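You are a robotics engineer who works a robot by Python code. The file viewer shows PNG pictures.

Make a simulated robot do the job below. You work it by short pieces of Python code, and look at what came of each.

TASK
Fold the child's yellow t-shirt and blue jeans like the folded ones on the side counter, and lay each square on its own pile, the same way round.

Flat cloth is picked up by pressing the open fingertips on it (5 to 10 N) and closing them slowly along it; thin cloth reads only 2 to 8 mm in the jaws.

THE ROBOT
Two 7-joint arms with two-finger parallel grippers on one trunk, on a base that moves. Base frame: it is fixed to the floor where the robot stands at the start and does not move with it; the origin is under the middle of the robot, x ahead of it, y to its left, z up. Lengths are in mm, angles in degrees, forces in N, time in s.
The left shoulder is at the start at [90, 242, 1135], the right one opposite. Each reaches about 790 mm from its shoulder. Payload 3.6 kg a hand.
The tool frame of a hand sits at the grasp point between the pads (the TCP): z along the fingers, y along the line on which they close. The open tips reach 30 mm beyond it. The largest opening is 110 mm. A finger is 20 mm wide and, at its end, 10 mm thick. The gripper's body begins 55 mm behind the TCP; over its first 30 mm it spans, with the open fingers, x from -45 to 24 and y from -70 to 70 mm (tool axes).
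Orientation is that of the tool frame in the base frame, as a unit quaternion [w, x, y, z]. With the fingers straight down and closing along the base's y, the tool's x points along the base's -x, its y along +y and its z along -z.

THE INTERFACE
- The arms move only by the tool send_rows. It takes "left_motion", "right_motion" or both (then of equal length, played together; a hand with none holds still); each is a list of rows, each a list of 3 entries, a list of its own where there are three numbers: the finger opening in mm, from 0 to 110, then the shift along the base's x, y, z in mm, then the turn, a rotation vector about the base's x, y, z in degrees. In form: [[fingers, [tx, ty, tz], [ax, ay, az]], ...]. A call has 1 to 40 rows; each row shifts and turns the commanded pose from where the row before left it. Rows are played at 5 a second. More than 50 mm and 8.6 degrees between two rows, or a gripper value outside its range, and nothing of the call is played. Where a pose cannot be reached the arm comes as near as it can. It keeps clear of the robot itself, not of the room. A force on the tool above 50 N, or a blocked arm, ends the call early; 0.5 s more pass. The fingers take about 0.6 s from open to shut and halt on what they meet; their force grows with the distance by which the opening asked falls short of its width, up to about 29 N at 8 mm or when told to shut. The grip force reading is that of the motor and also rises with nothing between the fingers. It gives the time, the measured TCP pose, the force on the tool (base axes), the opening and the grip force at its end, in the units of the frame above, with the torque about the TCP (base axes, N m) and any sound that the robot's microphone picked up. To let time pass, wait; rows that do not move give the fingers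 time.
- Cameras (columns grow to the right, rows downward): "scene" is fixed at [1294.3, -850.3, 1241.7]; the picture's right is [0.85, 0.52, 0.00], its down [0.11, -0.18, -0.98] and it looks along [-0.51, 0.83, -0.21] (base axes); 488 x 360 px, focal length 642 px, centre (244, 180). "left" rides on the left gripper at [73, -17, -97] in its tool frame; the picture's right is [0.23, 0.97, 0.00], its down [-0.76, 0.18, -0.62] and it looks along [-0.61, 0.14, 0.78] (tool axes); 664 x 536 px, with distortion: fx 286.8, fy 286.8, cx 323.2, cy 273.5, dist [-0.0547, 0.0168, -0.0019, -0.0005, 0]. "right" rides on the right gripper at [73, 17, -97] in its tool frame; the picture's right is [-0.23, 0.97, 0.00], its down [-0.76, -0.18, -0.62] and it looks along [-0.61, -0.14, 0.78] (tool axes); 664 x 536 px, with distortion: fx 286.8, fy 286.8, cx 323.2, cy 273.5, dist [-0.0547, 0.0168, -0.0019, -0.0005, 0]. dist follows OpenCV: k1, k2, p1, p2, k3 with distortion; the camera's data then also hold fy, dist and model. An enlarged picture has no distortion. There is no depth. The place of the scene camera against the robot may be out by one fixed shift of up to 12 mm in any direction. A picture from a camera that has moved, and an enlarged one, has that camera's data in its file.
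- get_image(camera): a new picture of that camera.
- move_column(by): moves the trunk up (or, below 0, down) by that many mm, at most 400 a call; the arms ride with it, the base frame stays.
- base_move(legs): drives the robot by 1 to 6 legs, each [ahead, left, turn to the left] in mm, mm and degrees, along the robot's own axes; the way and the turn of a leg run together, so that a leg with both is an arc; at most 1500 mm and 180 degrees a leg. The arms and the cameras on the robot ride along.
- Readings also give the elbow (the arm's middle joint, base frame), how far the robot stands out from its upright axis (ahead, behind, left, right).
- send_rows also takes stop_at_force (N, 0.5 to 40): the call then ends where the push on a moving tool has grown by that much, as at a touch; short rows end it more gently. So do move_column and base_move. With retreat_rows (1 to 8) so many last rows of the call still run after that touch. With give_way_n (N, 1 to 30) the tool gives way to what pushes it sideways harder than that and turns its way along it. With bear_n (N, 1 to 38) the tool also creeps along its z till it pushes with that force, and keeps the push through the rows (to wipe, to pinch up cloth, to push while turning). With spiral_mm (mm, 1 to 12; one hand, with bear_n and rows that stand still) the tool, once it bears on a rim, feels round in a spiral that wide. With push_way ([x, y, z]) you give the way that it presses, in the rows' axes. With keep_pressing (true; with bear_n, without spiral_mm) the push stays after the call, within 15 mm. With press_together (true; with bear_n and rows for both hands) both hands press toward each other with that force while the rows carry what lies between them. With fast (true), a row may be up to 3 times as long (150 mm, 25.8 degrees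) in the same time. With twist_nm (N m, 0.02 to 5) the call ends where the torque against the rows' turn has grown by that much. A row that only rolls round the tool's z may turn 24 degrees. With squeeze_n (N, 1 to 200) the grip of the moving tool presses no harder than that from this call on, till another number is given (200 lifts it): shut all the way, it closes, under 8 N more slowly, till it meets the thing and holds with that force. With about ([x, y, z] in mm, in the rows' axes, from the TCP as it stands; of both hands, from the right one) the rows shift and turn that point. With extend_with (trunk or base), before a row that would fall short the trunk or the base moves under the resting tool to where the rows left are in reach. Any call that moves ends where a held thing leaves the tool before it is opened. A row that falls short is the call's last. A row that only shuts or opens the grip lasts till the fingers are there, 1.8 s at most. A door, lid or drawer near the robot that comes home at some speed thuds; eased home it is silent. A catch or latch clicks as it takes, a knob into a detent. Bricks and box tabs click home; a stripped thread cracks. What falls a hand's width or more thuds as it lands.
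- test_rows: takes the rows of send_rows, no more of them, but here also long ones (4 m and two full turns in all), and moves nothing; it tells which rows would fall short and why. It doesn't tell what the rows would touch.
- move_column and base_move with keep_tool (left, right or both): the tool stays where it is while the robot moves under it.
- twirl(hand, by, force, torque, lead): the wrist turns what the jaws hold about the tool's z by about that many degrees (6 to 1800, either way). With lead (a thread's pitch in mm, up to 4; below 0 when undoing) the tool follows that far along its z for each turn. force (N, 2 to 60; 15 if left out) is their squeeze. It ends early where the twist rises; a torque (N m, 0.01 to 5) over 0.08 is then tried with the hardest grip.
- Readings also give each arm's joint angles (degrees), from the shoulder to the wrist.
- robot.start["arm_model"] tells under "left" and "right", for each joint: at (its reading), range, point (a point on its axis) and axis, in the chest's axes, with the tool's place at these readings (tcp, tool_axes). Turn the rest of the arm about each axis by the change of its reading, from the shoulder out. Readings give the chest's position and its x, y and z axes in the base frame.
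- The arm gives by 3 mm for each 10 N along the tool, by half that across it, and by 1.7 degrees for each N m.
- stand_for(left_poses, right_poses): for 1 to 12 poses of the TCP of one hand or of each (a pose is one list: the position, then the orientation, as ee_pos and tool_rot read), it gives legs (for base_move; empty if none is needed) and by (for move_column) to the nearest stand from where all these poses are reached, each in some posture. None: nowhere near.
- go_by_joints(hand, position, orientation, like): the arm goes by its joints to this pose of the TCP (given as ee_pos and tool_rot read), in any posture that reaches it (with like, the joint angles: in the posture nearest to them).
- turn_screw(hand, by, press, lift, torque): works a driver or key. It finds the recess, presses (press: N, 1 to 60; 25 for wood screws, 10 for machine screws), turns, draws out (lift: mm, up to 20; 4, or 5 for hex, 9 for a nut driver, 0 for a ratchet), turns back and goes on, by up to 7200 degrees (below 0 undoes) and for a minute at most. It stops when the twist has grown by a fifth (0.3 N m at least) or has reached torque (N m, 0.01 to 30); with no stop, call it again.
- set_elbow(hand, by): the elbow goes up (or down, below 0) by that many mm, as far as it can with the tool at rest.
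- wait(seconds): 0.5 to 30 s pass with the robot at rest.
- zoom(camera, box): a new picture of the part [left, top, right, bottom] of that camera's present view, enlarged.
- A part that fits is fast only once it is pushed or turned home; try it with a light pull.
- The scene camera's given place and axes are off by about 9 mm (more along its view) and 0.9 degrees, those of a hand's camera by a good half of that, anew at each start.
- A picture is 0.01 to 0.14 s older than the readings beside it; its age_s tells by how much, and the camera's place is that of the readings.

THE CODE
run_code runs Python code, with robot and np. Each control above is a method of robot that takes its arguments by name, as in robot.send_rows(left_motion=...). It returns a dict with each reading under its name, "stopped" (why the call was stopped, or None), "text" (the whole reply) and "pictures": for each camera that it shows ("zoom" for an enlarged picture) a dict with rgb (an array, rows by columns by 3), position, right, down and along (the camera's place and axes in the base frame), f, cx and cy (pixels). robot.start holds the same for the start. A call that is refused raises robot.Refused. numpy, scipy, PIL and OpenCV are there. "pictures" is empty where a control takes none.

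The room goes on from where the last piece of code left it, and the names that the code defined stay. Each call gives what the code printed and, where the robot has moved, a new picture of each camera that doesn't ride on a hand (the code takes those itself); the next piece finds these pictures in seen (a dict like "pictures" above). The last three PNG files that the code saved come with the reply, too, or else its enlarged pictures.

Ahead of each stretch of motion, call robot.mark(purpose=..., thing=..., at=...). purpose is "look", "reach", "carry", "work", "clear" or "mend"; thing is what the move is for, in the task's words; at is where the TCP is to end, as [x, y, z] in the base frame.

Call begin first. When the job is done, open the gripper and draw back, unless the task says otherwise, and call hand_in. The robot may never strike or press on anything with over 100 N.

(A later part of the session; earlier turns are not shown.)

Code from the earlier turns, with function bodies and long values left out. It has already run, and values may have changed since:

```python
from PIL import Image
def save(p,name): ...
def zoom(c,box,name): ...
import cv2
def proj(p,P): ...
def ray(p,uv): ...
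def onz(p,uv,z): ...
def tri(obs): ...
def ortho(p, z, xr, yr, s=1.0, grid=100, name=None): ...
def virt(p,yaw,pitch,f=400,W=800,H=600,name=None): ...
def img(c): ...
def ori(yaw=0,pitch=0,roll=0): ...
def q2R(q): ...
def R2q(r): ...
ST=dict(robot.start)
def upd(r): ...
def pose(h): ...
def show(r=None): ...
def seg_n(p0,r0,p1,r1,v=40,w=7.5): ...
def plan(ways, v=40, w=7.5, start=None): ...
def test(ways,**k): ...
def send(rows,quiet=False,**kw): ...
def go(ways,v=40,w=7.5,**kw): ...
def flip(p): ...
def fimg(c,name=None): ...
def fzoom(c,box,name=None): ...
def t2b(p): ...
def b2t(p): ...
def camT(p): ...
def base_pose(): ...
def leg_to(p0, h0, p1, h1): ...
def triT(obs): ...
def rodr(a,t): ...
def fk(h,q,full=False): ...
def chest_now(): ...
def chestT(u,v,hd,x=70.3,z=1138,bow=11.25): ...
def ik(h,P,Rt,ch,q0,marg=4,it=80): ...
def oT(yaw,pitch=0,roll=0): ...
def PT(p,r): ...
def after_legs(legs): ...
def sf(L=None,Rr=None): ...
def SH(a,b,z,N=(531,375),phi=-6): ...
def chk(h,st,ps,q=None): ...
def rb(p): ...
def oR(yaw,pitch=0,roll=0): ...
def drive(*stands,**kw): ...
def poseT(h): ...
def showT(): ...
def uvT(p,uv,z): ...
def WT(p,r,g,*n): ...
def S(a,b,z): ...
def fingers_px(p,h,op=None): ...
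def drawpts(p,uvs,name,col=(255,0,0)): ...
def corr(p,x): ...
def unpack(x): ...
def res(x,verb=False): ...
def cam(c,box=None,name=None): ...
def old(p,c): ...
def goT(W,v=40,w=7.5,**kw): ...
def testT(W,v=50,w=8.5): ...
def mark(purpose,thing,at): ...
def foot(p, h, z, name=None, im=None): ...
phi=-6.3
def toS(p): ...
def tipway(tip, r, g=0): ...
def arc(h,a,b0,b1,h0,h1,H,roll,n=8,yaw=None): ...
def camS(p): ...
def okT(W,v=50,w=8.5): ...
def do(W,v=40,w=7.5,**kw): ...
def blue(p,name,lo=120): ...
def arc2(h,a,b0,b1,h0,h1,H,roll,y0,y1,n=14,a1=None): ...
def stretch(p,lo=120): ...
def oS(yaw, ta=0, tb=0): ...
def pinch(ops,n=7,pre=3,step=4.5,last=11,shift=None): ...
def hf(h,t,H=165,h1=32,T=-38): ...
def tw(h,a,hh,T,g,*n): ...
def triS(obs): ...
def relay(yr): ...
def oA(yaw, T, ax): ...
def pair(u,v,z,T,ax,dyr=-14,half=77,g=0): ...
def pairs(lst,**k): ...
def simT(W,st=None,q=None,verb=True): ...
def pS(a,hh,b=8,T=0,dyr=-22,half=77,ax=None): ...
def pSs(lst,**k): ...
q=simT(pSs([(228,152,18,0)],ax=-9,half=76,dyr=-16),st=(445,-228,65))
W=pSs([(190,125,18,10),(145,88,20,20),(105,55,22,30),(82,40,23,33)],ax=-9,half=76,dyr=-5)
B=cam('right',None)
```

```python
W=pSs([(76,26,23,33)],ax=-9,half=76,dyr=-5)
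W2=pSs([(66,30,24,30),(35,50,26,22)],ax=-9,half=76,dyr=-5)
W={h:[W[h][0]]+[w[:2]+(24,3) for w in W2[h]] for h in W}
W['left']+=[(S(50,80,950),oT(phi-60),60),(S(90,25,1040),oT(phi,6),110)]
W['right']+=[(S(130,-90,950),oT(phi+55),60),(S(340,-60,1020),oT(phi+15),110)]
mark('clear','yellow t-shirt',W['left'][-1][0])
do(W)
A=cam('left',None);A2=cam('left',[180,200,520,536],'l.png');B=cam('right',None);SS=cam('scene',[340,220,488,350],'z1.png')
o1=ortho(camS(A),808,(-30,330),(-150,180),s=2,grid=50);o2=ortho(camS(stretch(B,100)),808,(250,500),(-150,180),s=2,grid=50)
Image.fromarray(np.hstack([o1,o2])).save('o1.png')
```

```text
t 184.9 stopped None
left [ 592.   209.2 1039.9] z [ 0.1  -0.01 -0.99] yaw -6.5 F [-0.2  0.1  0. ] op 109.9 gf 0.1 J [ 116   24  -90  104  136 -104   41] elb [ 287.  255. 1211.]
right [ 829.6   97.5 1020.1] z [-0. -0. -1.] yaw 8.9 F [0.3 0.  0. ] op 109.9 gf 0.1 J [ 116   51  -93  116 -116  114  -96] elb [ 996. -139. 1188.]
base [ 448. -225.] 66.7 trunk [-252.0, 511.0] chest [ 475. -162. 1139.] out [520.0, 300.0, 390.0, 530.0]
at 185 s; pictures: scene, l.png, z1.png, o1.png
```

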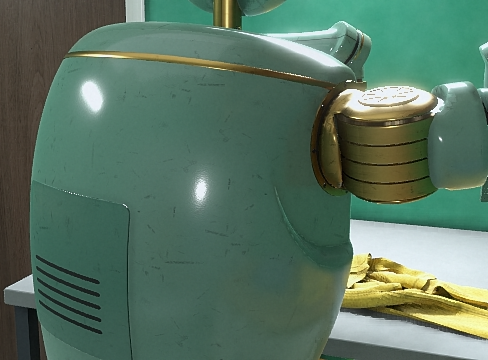

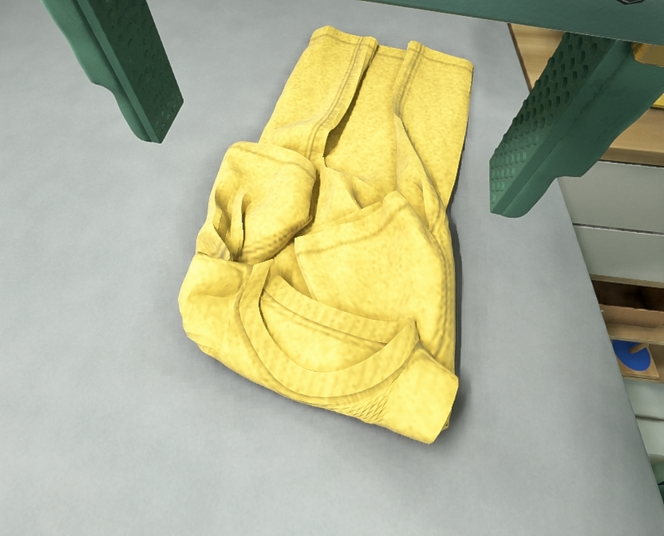

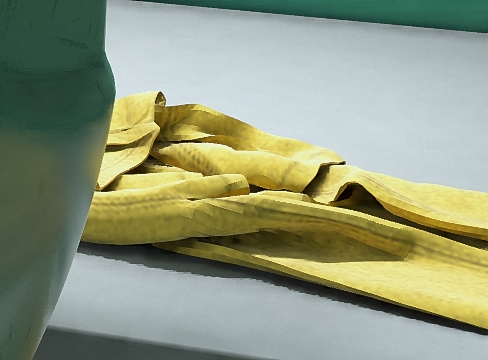

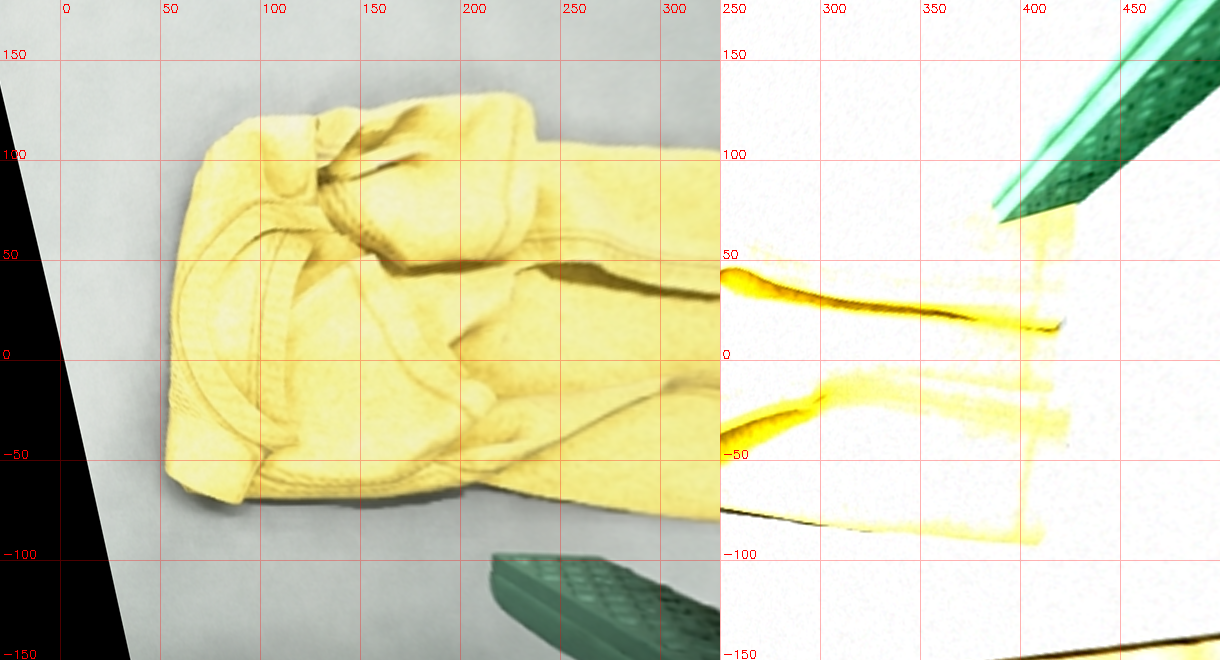

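```python
W={'left':[tipway(S(104,12,850),oT(phi,-15),34)]}
mark('mend','yellow t-shirt collar',W['left'][-1][0])
do(W)
A=cam('left',[160,200,500,480])
def foot2(p,h,z,name=None):
    P,Rr=poseT(h);op=ST[h+'_opening'];im=p['rgb'].copy()
    for s in(-1,1):
        q=P+Rr.apply([[x,s*(op/2+t),30] for x,t in((-9,0),(9,0),(9,8),(-9,8))]);q[:,2]=z
        cv2.polylines(im,[proj(p,q).round().astype(np.int32)],True,(255,0,0),1)
    if name: Image.fromarray(im).save(name)
foot(A,'left',815,'l.png')
o1=ortho(camS(A),815,(30,200),(-80,130),s=3,grid=50,name='o1.png')
```

```text
t 186.4 stopped None
left [611.7 193.6 878.6] z [-0.26  0.02 -0.97] yaw -6.3 F [ 0.2  0.2 -0.1] op 33.9 gf 0.1 J [ 103    5 -106   89  130 -108   44] elb [ 386.  240. 1138.]
right [ 829.6   97.5 1020.1] z [-0. -0. -1.] yaw 9.0 F [0.1 0.1 0. ] op 109.9 gf 0.1 J [ 114   51  -92  116 -117  115  -96] elb [ 996. -139. 1186.]
base [ 448. -225.] 66.8 trunk [-252.0, 511.0] chest [ 475. -163. 1140.] out [520.0, 300.0, 310.0, 530.0]
at 186 s; pictures: scene, l.png, o1.png
```

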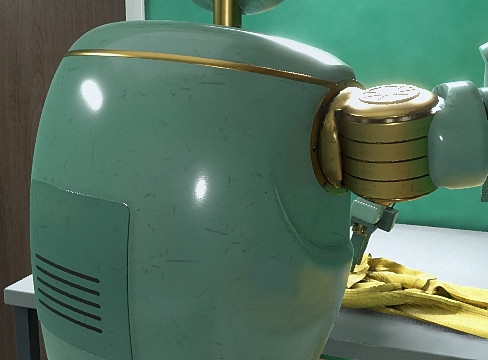

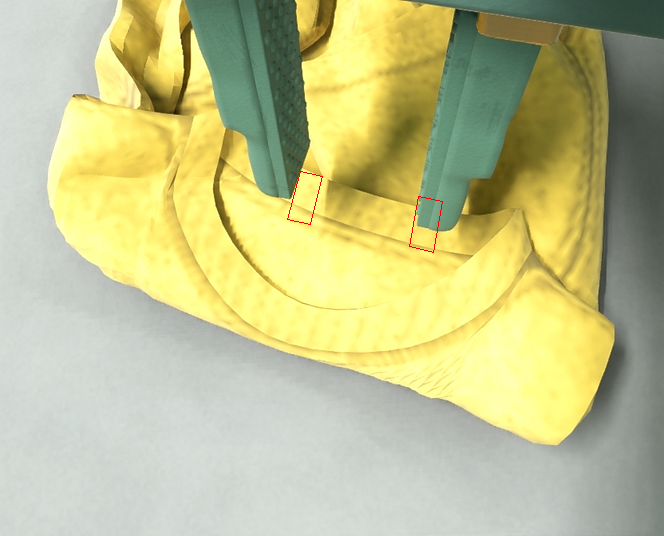

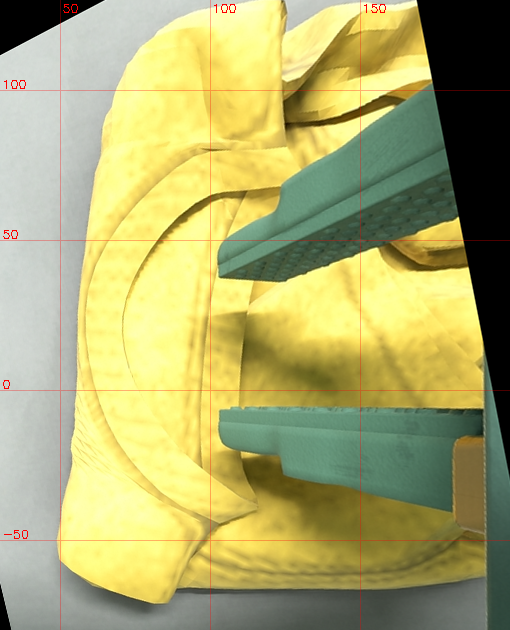

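```python
do({'left':[tipway(S(98,16,812),oT(phi,-12),34)]},v=20)
pinch({'left':34},n=6)
A=cam('left',[160,200,500,480],'l.png')
```

```text
t 187.1 stopped None
left [603.9 199.1 841.5] z [-0.2   0.03 -0.98] yaw -6.4 F [-0.1 -0.1  0.3] op 33.9 gf 0.1 J [  98    9 -106   90  120 -103   42] elb [ 369.  244. 1110.]
right [ 829.7   97.4 1020.2] z [-0. -0. -1.] yaw 8.9 F [-0.1  0.  -0.1] op 109.9 gf 0.1 J [ 114   51  -92  116 -117  115  -96] elb [ 996. -139. 1186.]
base [ 448. -225.] 66.7 trunk [-252.0, 511.0] chest [ 475. -163. 1140.] out [520.0, 300.0, 320.0, 530.0]
t 190.3 [('left', 10.8, [-0.5, -2.7, 6.7])]
t 195.6 stopped None
left [602.8 197.  836.1] z [-0.2   0.02 -0.98] yaw -6.3 F [-0.8 -2.6  6.7] op 4.5 gf 8.0 J [  97    9 -106   90  120 -103   42] elb [ 369.  244. 1106.]
right [ 829.3   96.7 1020.6] z [-0.  0. -1.] yaw 9.0 F [ 0.2 -0.   0. ] op 109.9 gf 0.1 J [ 114   51  -92  116 -117  115  -96] elb [ 996. -139. 1186.]
base [ 448. -225.] 66.7 trunk [-252.0, 511.0] chest [ 475. -163. 1141.] out [520.0, 300.0, 320.0, 530.0]
at 196 s; pictures: scene, l.png
```

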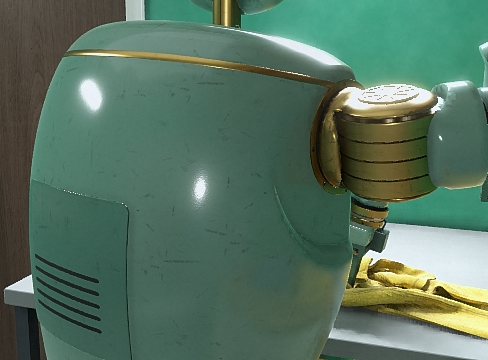

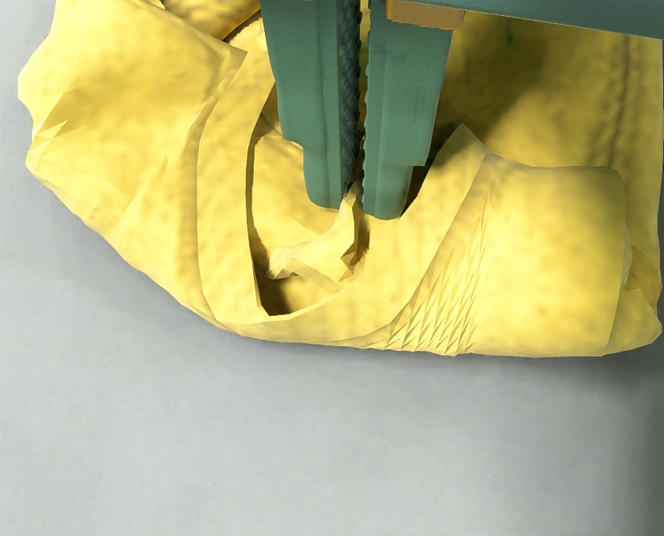

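```python
do({'left':[tipway(S(88,17,840),oT(phi,-6)),tipway(S(60,20,858),oT(phi,6))]},v=15,w=5)
A=cam('left',None,'l.png');SS=cam('scene',[340,220,488,350],'z1.png');B=cam('right',None);blue(B,'r.png',100)
```

```text
t 197.3 stopped None
left [557.3 209.3 886.7] z [ 0.1  -0.   -0.99] yaw -6.1 F [ 0.5 -0.2  0.4] op 3.8 gf 7.4 J [ 97  30 -97 113 109 -92  38] elb [ 256.  264. 1115.]
right [ 829.5   97.8 1020.4] z [-0. -0. -1.] yaw 8.9 F [ 0.2  0.3 -0.2] op 109.9 gf 0.1 J [ 114   51  -92  116 -117  115  -96] elb [ 996. -138. 1186.]
base [ 448. -225.] 66.7 trunk [-254.0, 509.0] chest [ 475. -163. 1141.] out [520.0, 300.0, 430.0, 530.0]
at 198 s; pictures: scene, l.png, z1.png, r.png
```

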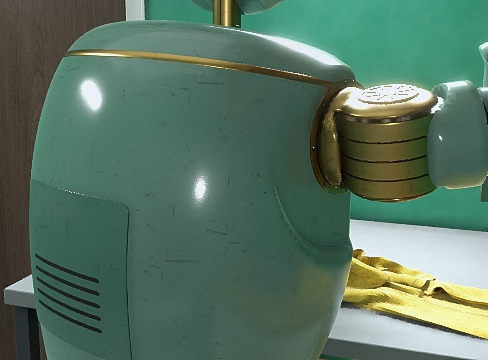

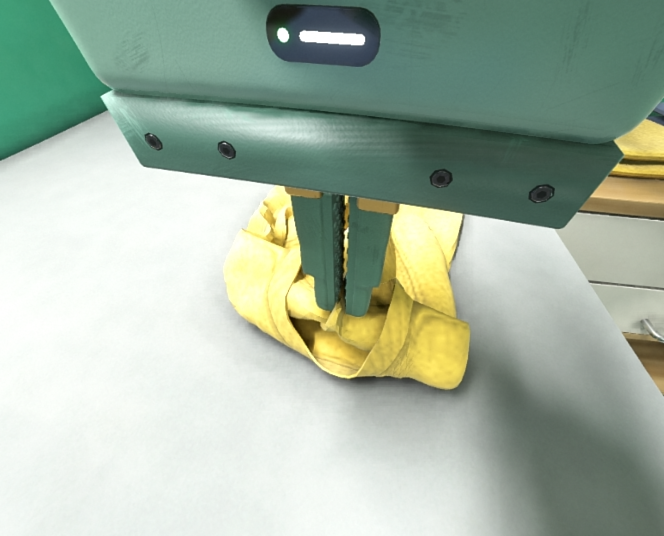

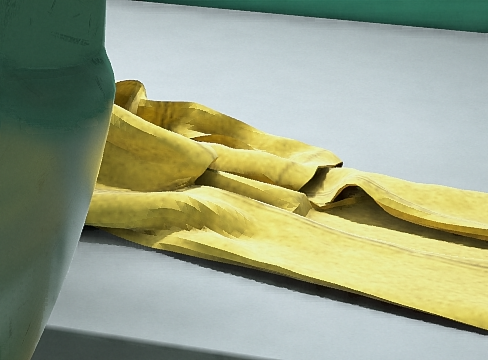

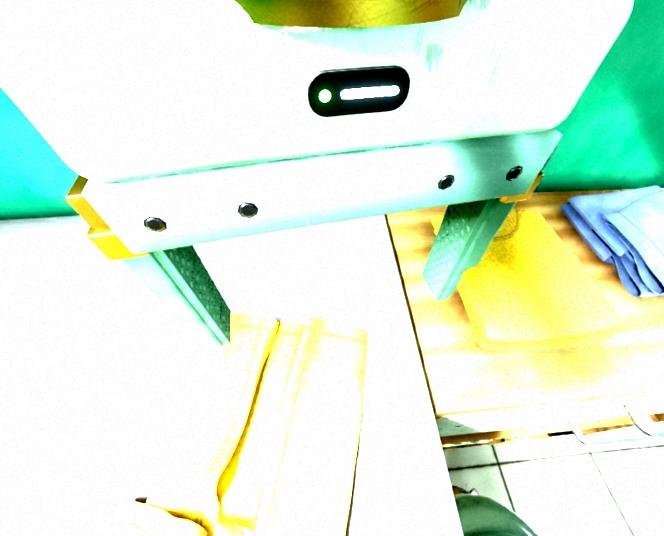

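```python
do({'left':[tipway(S(56,20,850),oT(phi,6),0),tipway(S(50,20,848),oT(phi,6),24)+(3,),tipway(S(55,20,900),oT(phi,4),30),tipway(S(100,20,960),oT(phi,0),70)]},v=30)
A=cam('left',None);A2=cam('left',[150,200,550,536],'l.png');SS=cam('scene',[340,220,488,350],'z1.png')
o1=ortho(camS(A),815,(-30,300),(-120,160),s=2.5,grid=50,name='o1.png')
```

```text
t 200.0 stopped None
left [600.1 202.9 988.9] z [ 0.01 -0.   -1.  ] yaw -6.0 F [-0.3  0.2  0.2] op 70.0 gf 0.0 J [ 113   19  -96  102  133 -103   42] elb [ 315.  254. 1197.]
right [ 829.2   98.  1020.5] z [-0. -0. -1.] yaw 9.0 F [-0.1 -0.1  0.3] op 109.9 gf 0.0 J [ 114   51  -92  116 -117  115  -96] elb [ 996. -138. 1186.]
base [ 448. -225.] 66.8 trunk [-254.0, 509.0] chest [ 475. -163. 1141.] out [520.0, 300.0, 370.0, 530.0]
at 200 s; pictures: scene, l.png, z1.png, o1.png
```

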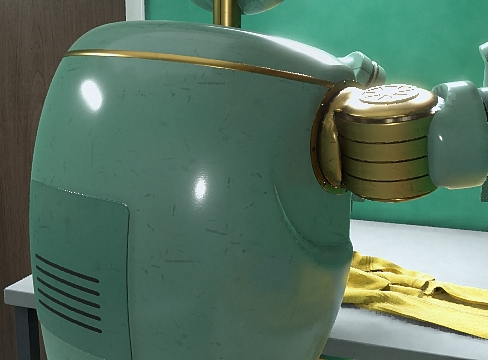

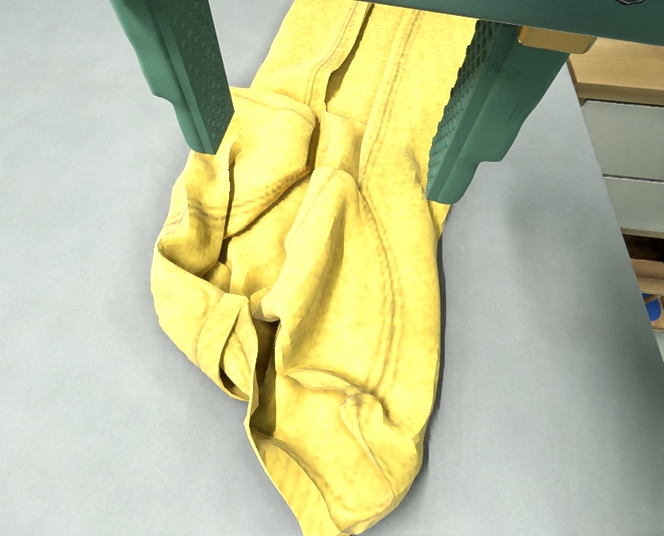

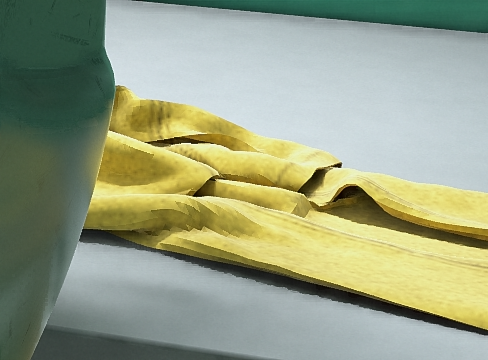

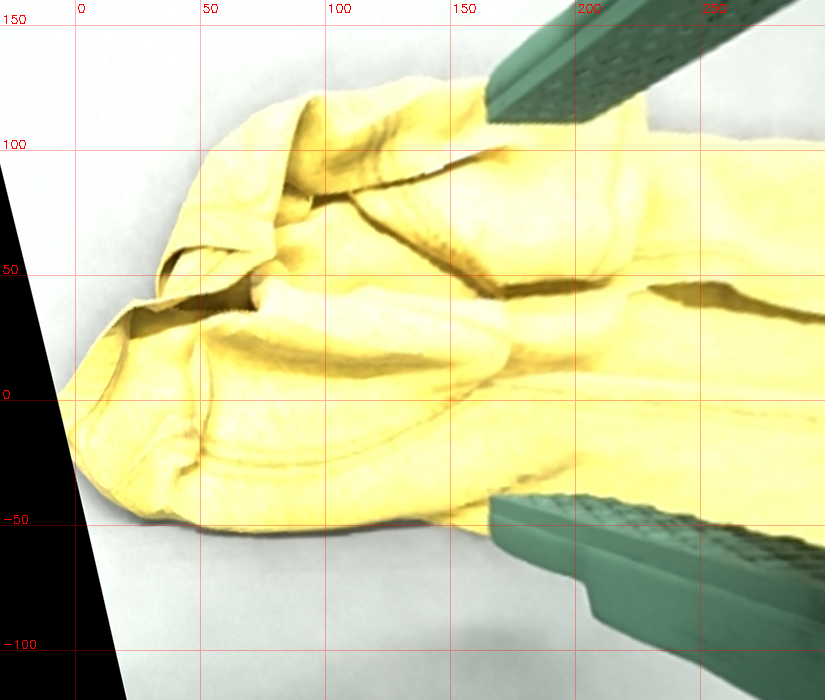

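```python
mark('mend','yellow t-shirt sleeve',S(160,72,836))
do({'left':[(S(158,72,880),oT(phi),36)]})
A=cam('left',[160,200,500,480]);foot(A,'left',820,'l.png')
```

```text
t 201.2 stopped None
left [664.4 248.  880.2] z [-0.01  0.   -1.  ] yaw -6.5 F [-0.  -0.2  0.1] op 36.0 gf 0.2 J [ 98   7 -98  77 118 -98  28] elb [ 380.  241. 1115.]
right [ 829.4   97.8 1020.6] z [-0. -0. -1.] yaw 9.0 F [-0.1  0.1  0.1] op 109.9 gf 0.0 J [ 114   51  -92  116 -117  115  -96] elb [ 996. -138. 1186.]
base [ 448. -225.] 66.8 trunk [-254.0, 509.0] chest [ 475. -163. 1141.] out [580.0, 300.0, 310.0, 530.0]
at 201 s; pictures: scene, l.png
```

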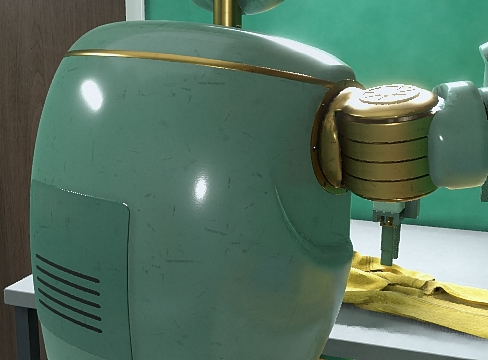

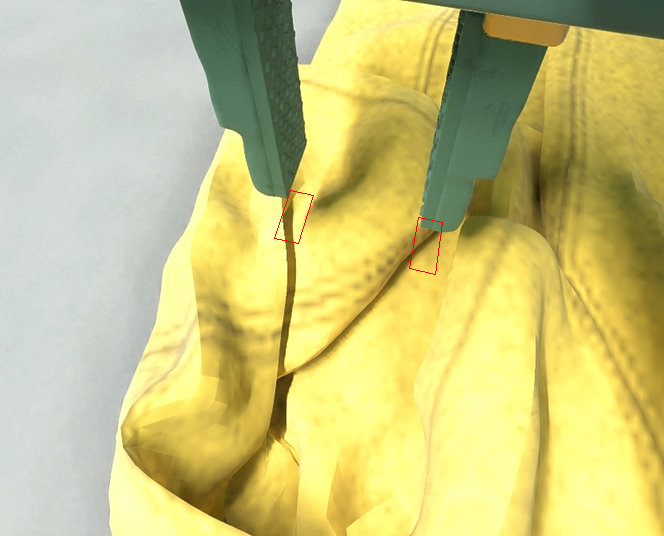

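```python
mark('mend','yellow t-shirt sleeve',S(205,124,836))
do({'left':[(S(200,122,885),oT(phi-88),36)]})
A=cam('left',[120,190,540,536]);foot(A,'left',812,'l.png')
o1=ortho(camS(A),815,(50,300),(20,180),s=3,grid=50,name='o1.png')
B=cam('right',None);o2=ortho(camS(stretch(B,100)),805,(250,500),(-150,180),s=2,grid=50,name='o2.png')
```

```text
t 204.1 stopped None
left [711.1 292.8 884.4] z [ 0.   -0.01 -1.  ] yaw -94.2 F [0.2 0.3 0. ] op 36.0 gf 0.0 J [  90   -5  -81   50  111 -110  -71] elb [ 435.  207. 1082.]
right [ 829.5   97.9 1020.5] z [-0. -0. -1.] yaw 9.0 F [-0.3 -0.   0. ] op 109.9 gf 0.0 J [ 114   51  -92  116 -117  115  -96] elb [ 996. -138. 1186.]
base [ 448. -225.] 66.8 trunk [-254.0, 509.0] chest [ 475. -163. 1141.] out [670.0, 300.0, 300.0, 530.0]
at 204 s; pictures: scene, l.png, o1.png, o2.png
```

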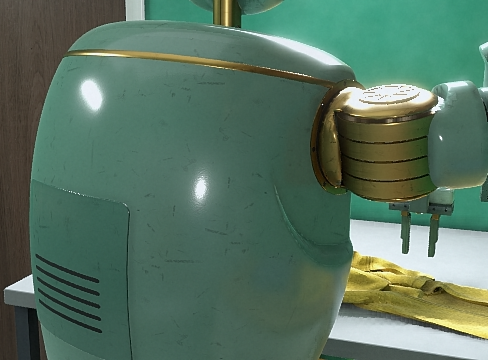

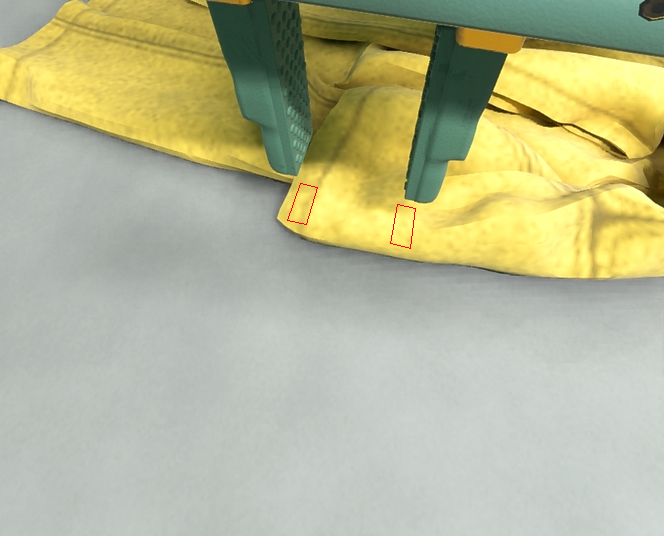

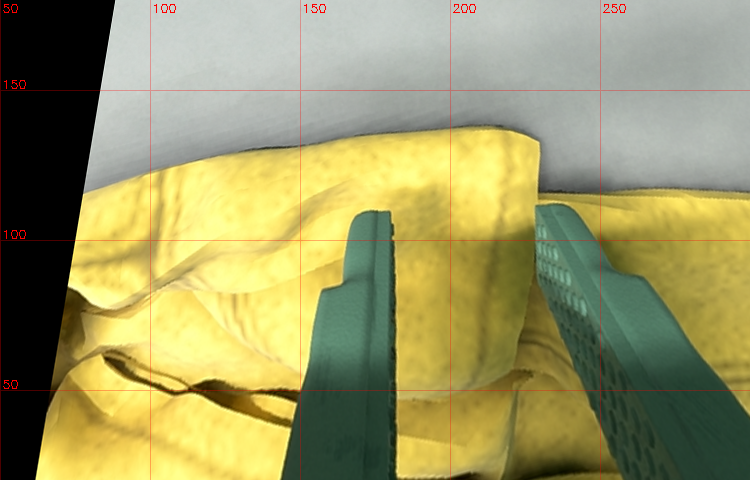

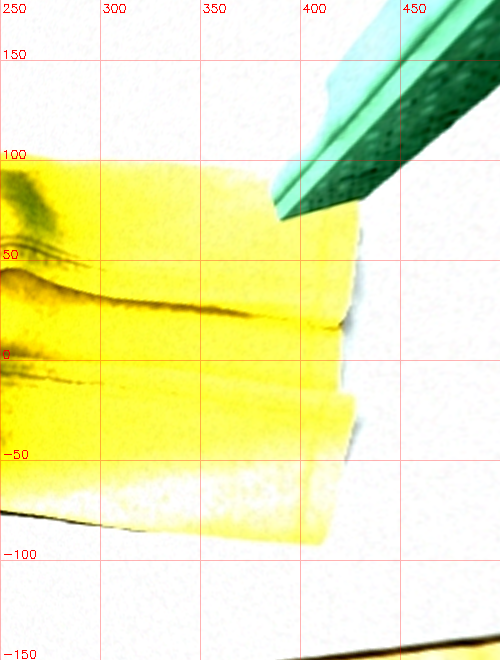

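```python
W={'left':[tipway(S(195,145,845),oS(phi-75,0,4)),tipway(S(150,205,870),oS(phi-55,0,14)),tipway(S(88,250,866),oS(phi-33,0,24))]}
print(okT({'left':[(S(203,127,838),oT(phi-85),36)]+W['left']}))
do({'left':[(S(203,127,838),oT(phi-85),36)]},v=25)
pinch({'left':36},n=7)
if ST['left_opening']>1.6:
    mark('mend','yellow t-shirt sleeve',W['left'][-1][0])
    do(W,v=20,w=5)
A=cam('left',None,'l.png');SS=cam('scene',[340,200,488,350],'z1.png')
```

```text
True
t 204.9 stopped None
left [714.2 298.3 837.8] z [ 0.  0. -1.] yaw -91.8 F [ 0.2 -0.1  0.2] op 36.0 gf 0.0 J [  86   -8  -82   43  104 -103  -75] elb [ 446.  193. 1060.]
right [ 829.6   97.8 1020.5] z [-0. -0. -1.] yaw 9.0 F [-0.3  0.1  0. ] op 109.9 gf 0.0 J [ 114   51  -92  116 -117  115  -96] elb [ 996. -138. 1186.]
base [ 448. -225.] 66.8 trunk [-254.0, 509.0] chest [ 475. -163. 1141.] out [670.0, 300.0, 300.0, 530.0]
t 207.1 [('left', 11.5, [-1.5, -0.9, 8.3])]
t 212.3 stopped None
left [715.1 298.1 832.6] z [ 0.  0. -1.] yaw -91.4 F [0.8 0.4 7.7] op 3.1 gf 6.2 J [  85   -8  -82   42  104 -102  -76] elb [ 447.  191. 1057.]
right [ 829.1   97.2 1020.7] z [-0.  0. -1.] yaw 9.0 F [-0.3 -0.  -0.2] op 109.9 gf 0.0 J [ 114   51  -92  116 -117  115  -96] elb [ 996. -138. 1186.]
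base [ 448. -225.] 66.7 trunk [-254.0, 509.0] chest [ 475. -163. 1141.] out [670.0, 300.0, 300.0, 530.0]
t 215.4 stopped None
left [611.8 421.1 890.3] z [ 0.05  0.4  -0.92] yaw -41.6 F [ 0.  -1.1 -0.3] op 3.1 gf 5.9 J [ 91  16 -87  70  87 -95 -21] elb [ 329.  253. 1086.]
right [ 829.2   97.6 1020.4] z [-0. -0. -1.] yaw 8.9 F [ 0.   0.1 -0.2] op 109.9 gf 0.1 J [ 114   51  -92  116 -117  115  -96] elb [ 996. -138. 1186.]
base [ 448. -225.] 66.7 trunk [-254.0, 509.0] chest [ 475. -163. 1140.] out [690.0, 300.0, 370.0, 530.0]
at 216 s; pictures: scene, l.png, z1.png
```

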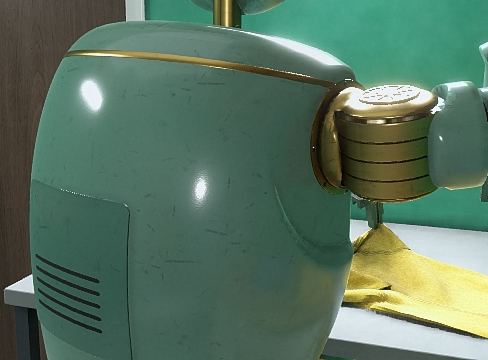

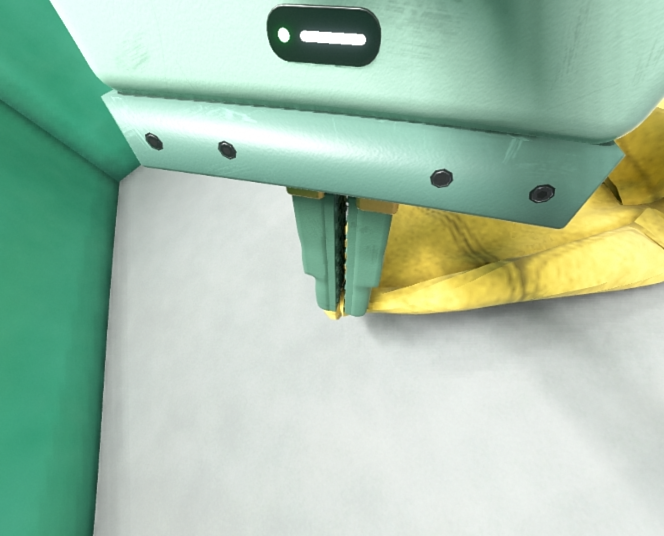

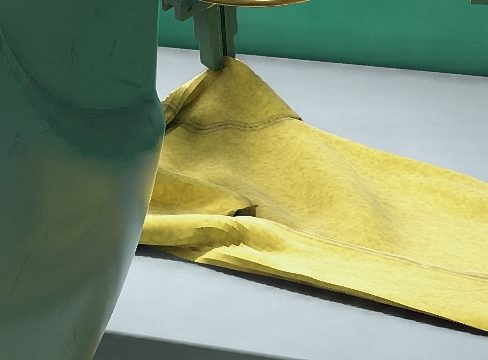

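```python
W={'right':[(S(50,10,1000),oT(phi,-14),110)]}
mark('mend','yellow t-shirt sleeve',W['right'][0][0])
do(W)
B=cam('right',None);B2=cam('right',[60,230,560,536]);blue(B2,'r.png',120)
o2=ortho(camS(stretch(B,120)),810,(-80,250),(-120,260),s=2,grid=50,name='o2.png')
```

```text
t 217.8 stopped None
left [612.3 421.  890.4] z [ 0.04  0.4  -0.92] yaw -41.7 F [-0.1 -1.1  0.3] op 3.1 gf 5.4 J [ 91  16 -87  70  87 -95 -21] elb [ 329.  253. 1086.]
right [ 550.   199.1 1000.4] z [-0.24  0.02 -0.97] yaw -6.3 F [-0.3 -0.2 -0.2] op 109.9 gf 0.0 J [ 100    7  -81   94 -118  104  -53] elb [ 837.   41. 1139.]
base [ 448. -225.] 66.7 trunk [-254.0, 509.0] chest [ 475. -163. 1141.] out [690.0, 300.0, 370.0, 310.0]
at 218 s; pictures: scene, r.png, o2.png
```

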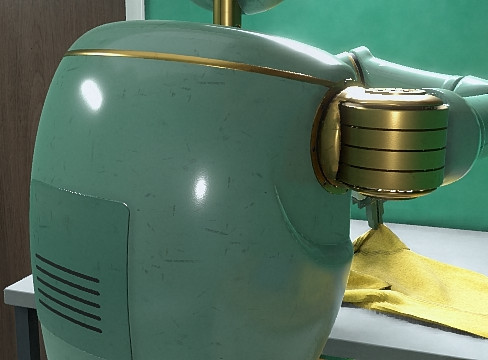

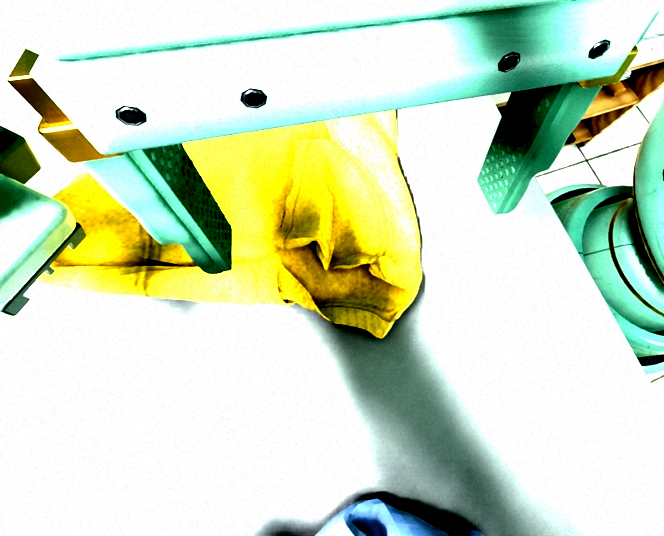

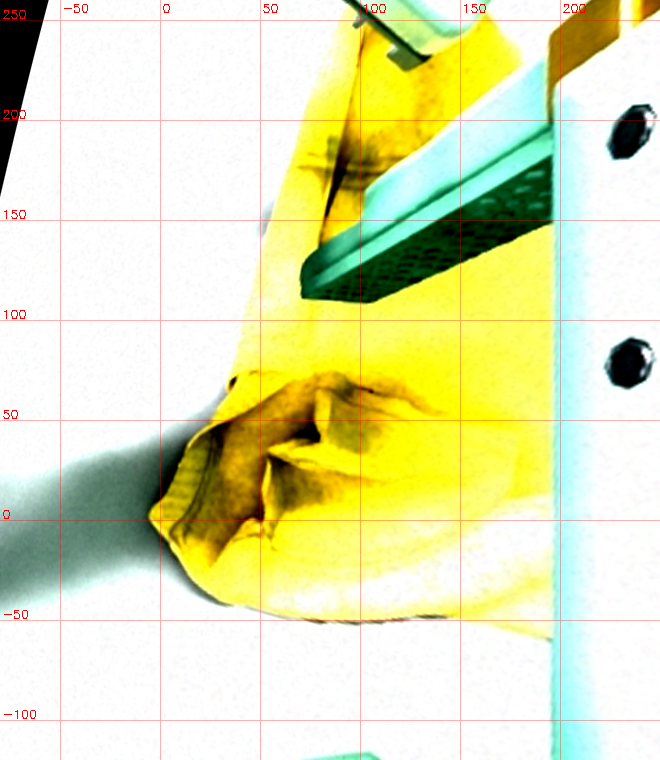

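```python
rr=oS(phi+80,0,24)
W={'right':[tipway(S(95,50,900),oS(phi+45,0,14),30),tipway(S(108,96,840),rr,0),tipway(S(104,100,808),rr,0)+(3,),tipway(S(40,102,807),rr,0)+(5,),tipway(S(-40,104,806),rr,0)+(6,),tipway(S(-50,95,850),rr,0),tipway(S(40,10,950),oS(phi+20,-8,5),60)]}
if okT(W):
    mark('mend','yellow t-shirt shoulder',W['right'][4][0])
    do(W)
    B=cam('right',None);B2=cam('right',[60,230,560,536]);blue(B2,'r.png',120);A=cam('left',None,'l.png')
    o2=ortho(camS(stretch(B,120)),810,(-80,250),(-120,260),s=2,grid=50,name='o2.png')
```

```text
t 225.7 stopped None
left [612.  421.1 890.3] z [ 0.04  0.4  -0.92] yaw -41.7 F [-0.2 -0.8  0. ] op 3.1 gf 5.1 J [ 91  16 -87  70  87 -95 -21] elb [ 330.  253. 1086.]
right [543.2 196.7 980.3] z [-0.13  0.11 -0.99] yaw 12.9 F [-0.4  0.2 -0.1] op 59.8 gf 0.0 J [ 101    4  -85   97 -125  104  -67] elb [ 825.   46. 1141.]
base [ 448. -225.] 66.8 trunk [-254.0, 509.0] chest [ 475. -163. 1141.] out [690.0, 300.0, 370.0, 300.0]
at 226 s; pictures: scene, r.png, l.png, o2.png
```

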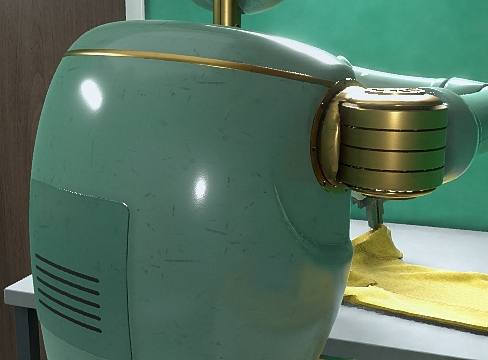

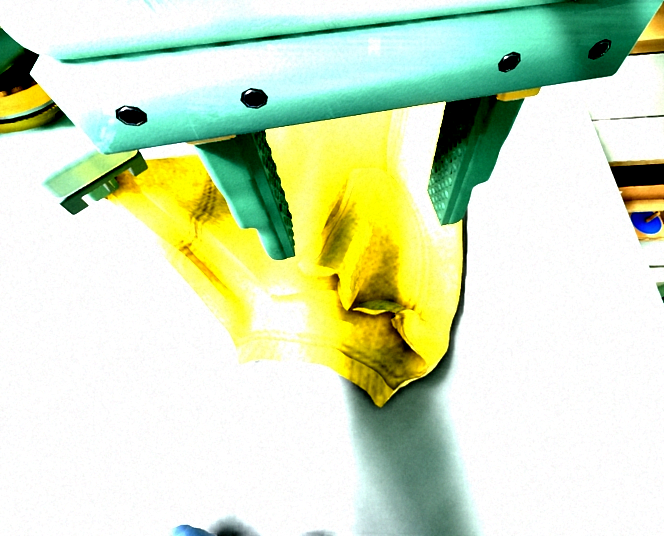

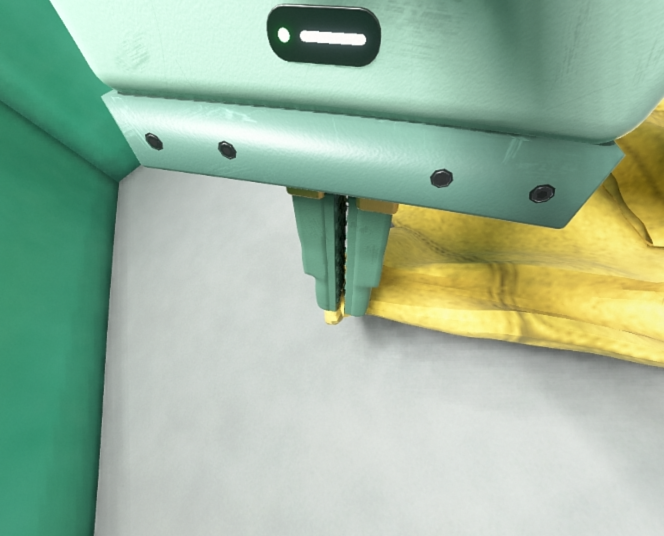

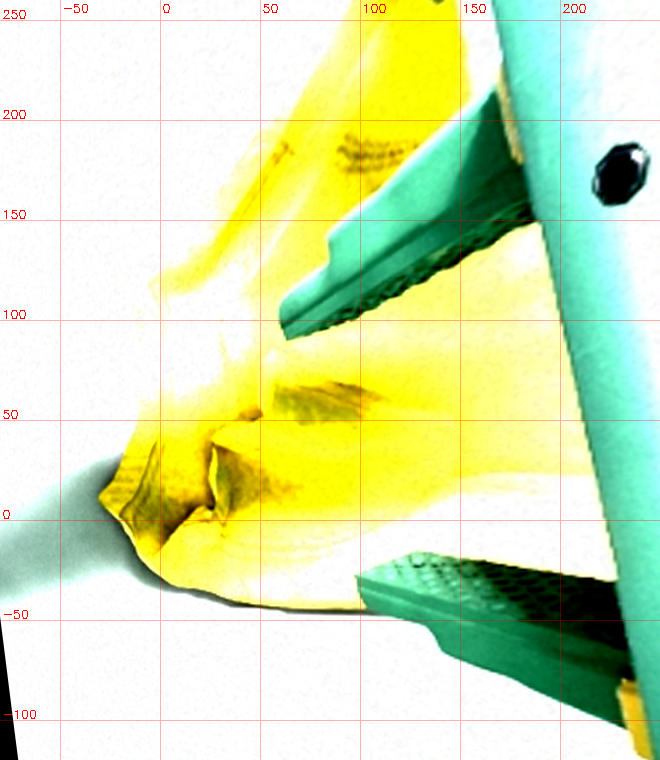

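```python
B2=cam('right',[250,300,450,500])
def chan(p,name):
    x=p['rgb'].astype(float);g=x[...,2]*0.7+x[...,1]*0.3;lo,hi=np.percentile(g,[1,99]);Image.fromarray(np.clip((g-lo)*255/(hi-lo),0,255).astype(np.uint8)).save(name)
chan(B2,'r.png');SS=cam('scene',[340,215,440,320],'z1.png')
A2=cam('left',[480,100,664,330],'l.png')
```

```text
at 226 s; pictures: r.png, z1.png, l.png
```

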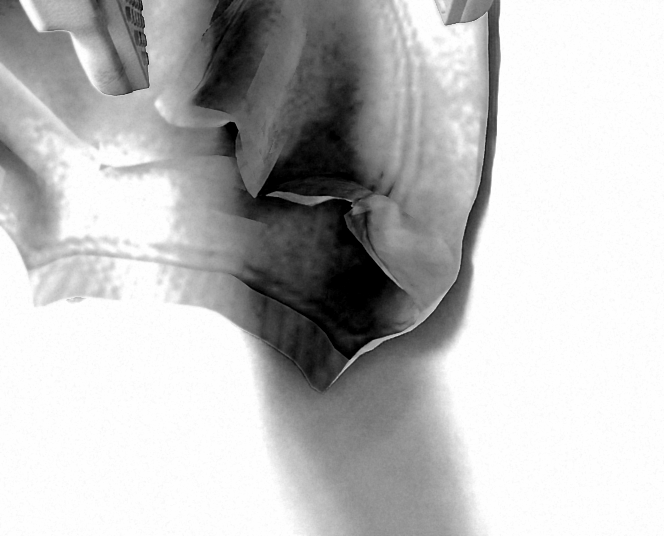

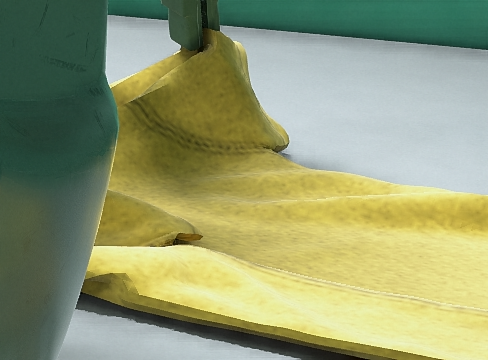

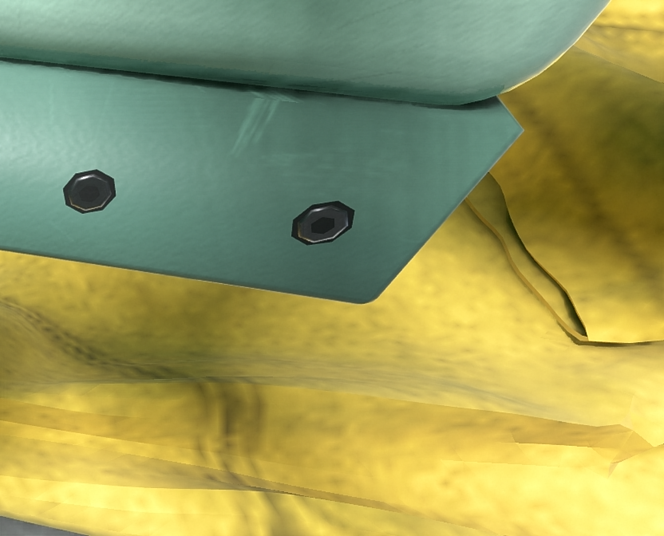

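```python
rr=oS(phi+55,4,22)
W={'right':[tipway(S(48,5,860),rr,0),tipway(S(50,10,814),rr,0)+(3,),tipway(S(68,60,811),rr,0)+(4,),tipway(S(92,122,809),rr,0)+(5,),tipway(S(98,122,850),rr,0),tipway(S(150,-10,960),oS(phi+10,-8,5),80)]}
if okT(W):
    mark('mend','yellow t-shirt sleeve',W['right'][3][0])
    do(W)
    B=cam('right',None);B2=cam('right',[100,230,560,536]);chan(B2,'r.png');A=cam('left',None,'l.png')
    o2=ortho(camS(stretch(B,120)),808,(-50,400),(-120,260),s=2,grid=50,name='o2.png')
```

```text
t 231.5 stopped None
left [612.  421.1 890.4] z [ 0.04  0.4  -0.92] yaw -41.7 F [-0.1 -0.7  0.1] op 3.1 gf 5.2 J [ 91  16 -87  70  87 -95 -21] elb [ 329.  253. 1086.]
right [650.6 164.6 989.7] z [-0.12  0.1  -0.99] yaw 3.1 F [-0.   0.3  0.1] op 80.1 gf 0.1 J [ 104   24  -85  110 -120  104  -63] elb [ 916.  -12. 1152.]
base [ 448. -225.] 66.8 trunk [-254.0, 509.0] chest [ 475. -162. 1140.] out [690.0, 300.0, 370.0, 400.0]
at 232 s; pictures: scene, r.png, l.png, o2.png
```

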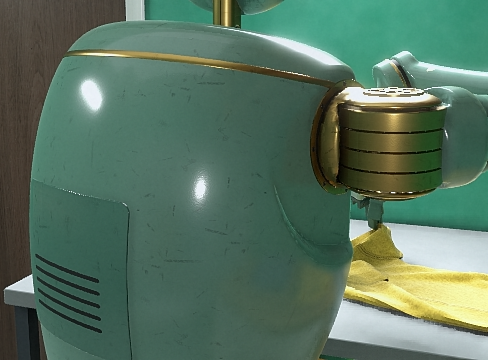

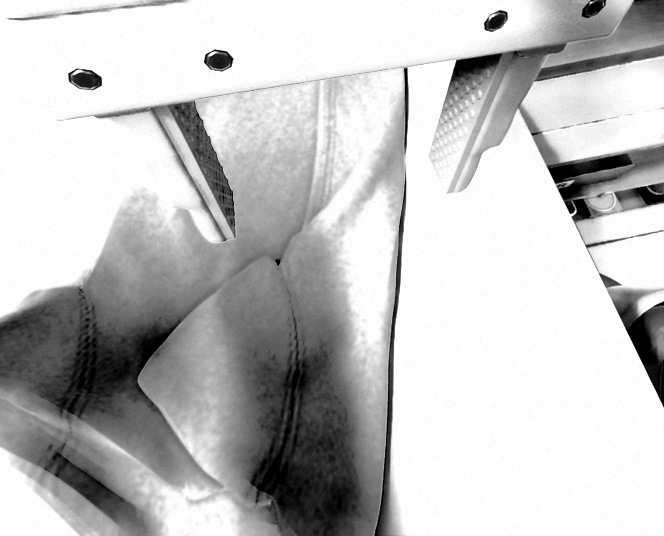

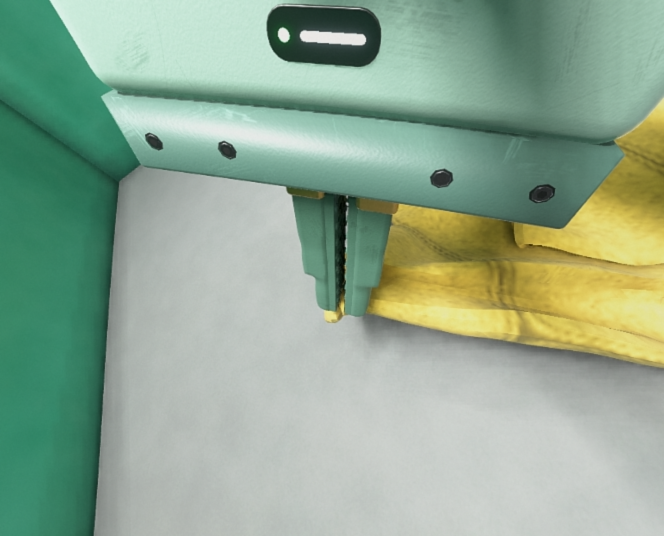

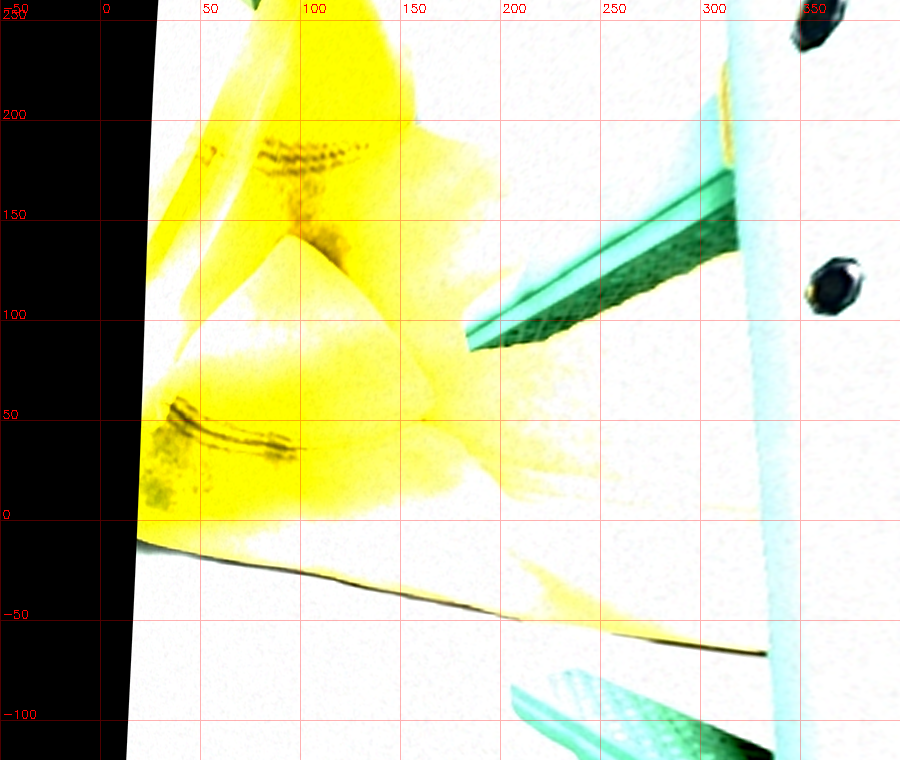

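```python
W={'right':[(S(300,40,1010),oT(phi-4,0),110)]}
mark('reach','yellow t-shirt',W['right'][0][0])
do(W)
B=cam('right',None);B2=cam('right',[100,230,560,536]);chan(B2,'r.png');SS=cam('scene',[340,200,488,350],'z1.png')
o2=ortho(camS(stretch(B,120)),806,(150,500),(-120,260),s=2,grid=50,name='o2.png')
```

```text
t 232.9 stopped None
left [612.1 421.2 890.4] z [ 0.04  0.4  -0.92] yaw -41.7 F [-0.5 -0.7  0.3] op 3.1 gf 5.8 J [ 91  16 -87  70  87 -95 -21] elb [ 329.  253. 1086.]
right [ 802.7  201.1 1010. ] z [-0.01  0.01 -1.  ] yaw -10.1 F [-0.2  0.3  0.2] op 109.9 gf 0.1 J [ 112   33  -94   92 -117  112  -81] elb [ 948.  -51. 1186.]
base [ 448. -225.] 66.8 trunk [-254.0, 509.0] chest [ 475. -162. 1140.] out [690.0, 300.0, 370.0, 450.0]
at 233 s; pictures: scene, r.png, z1.png, o2.png
```

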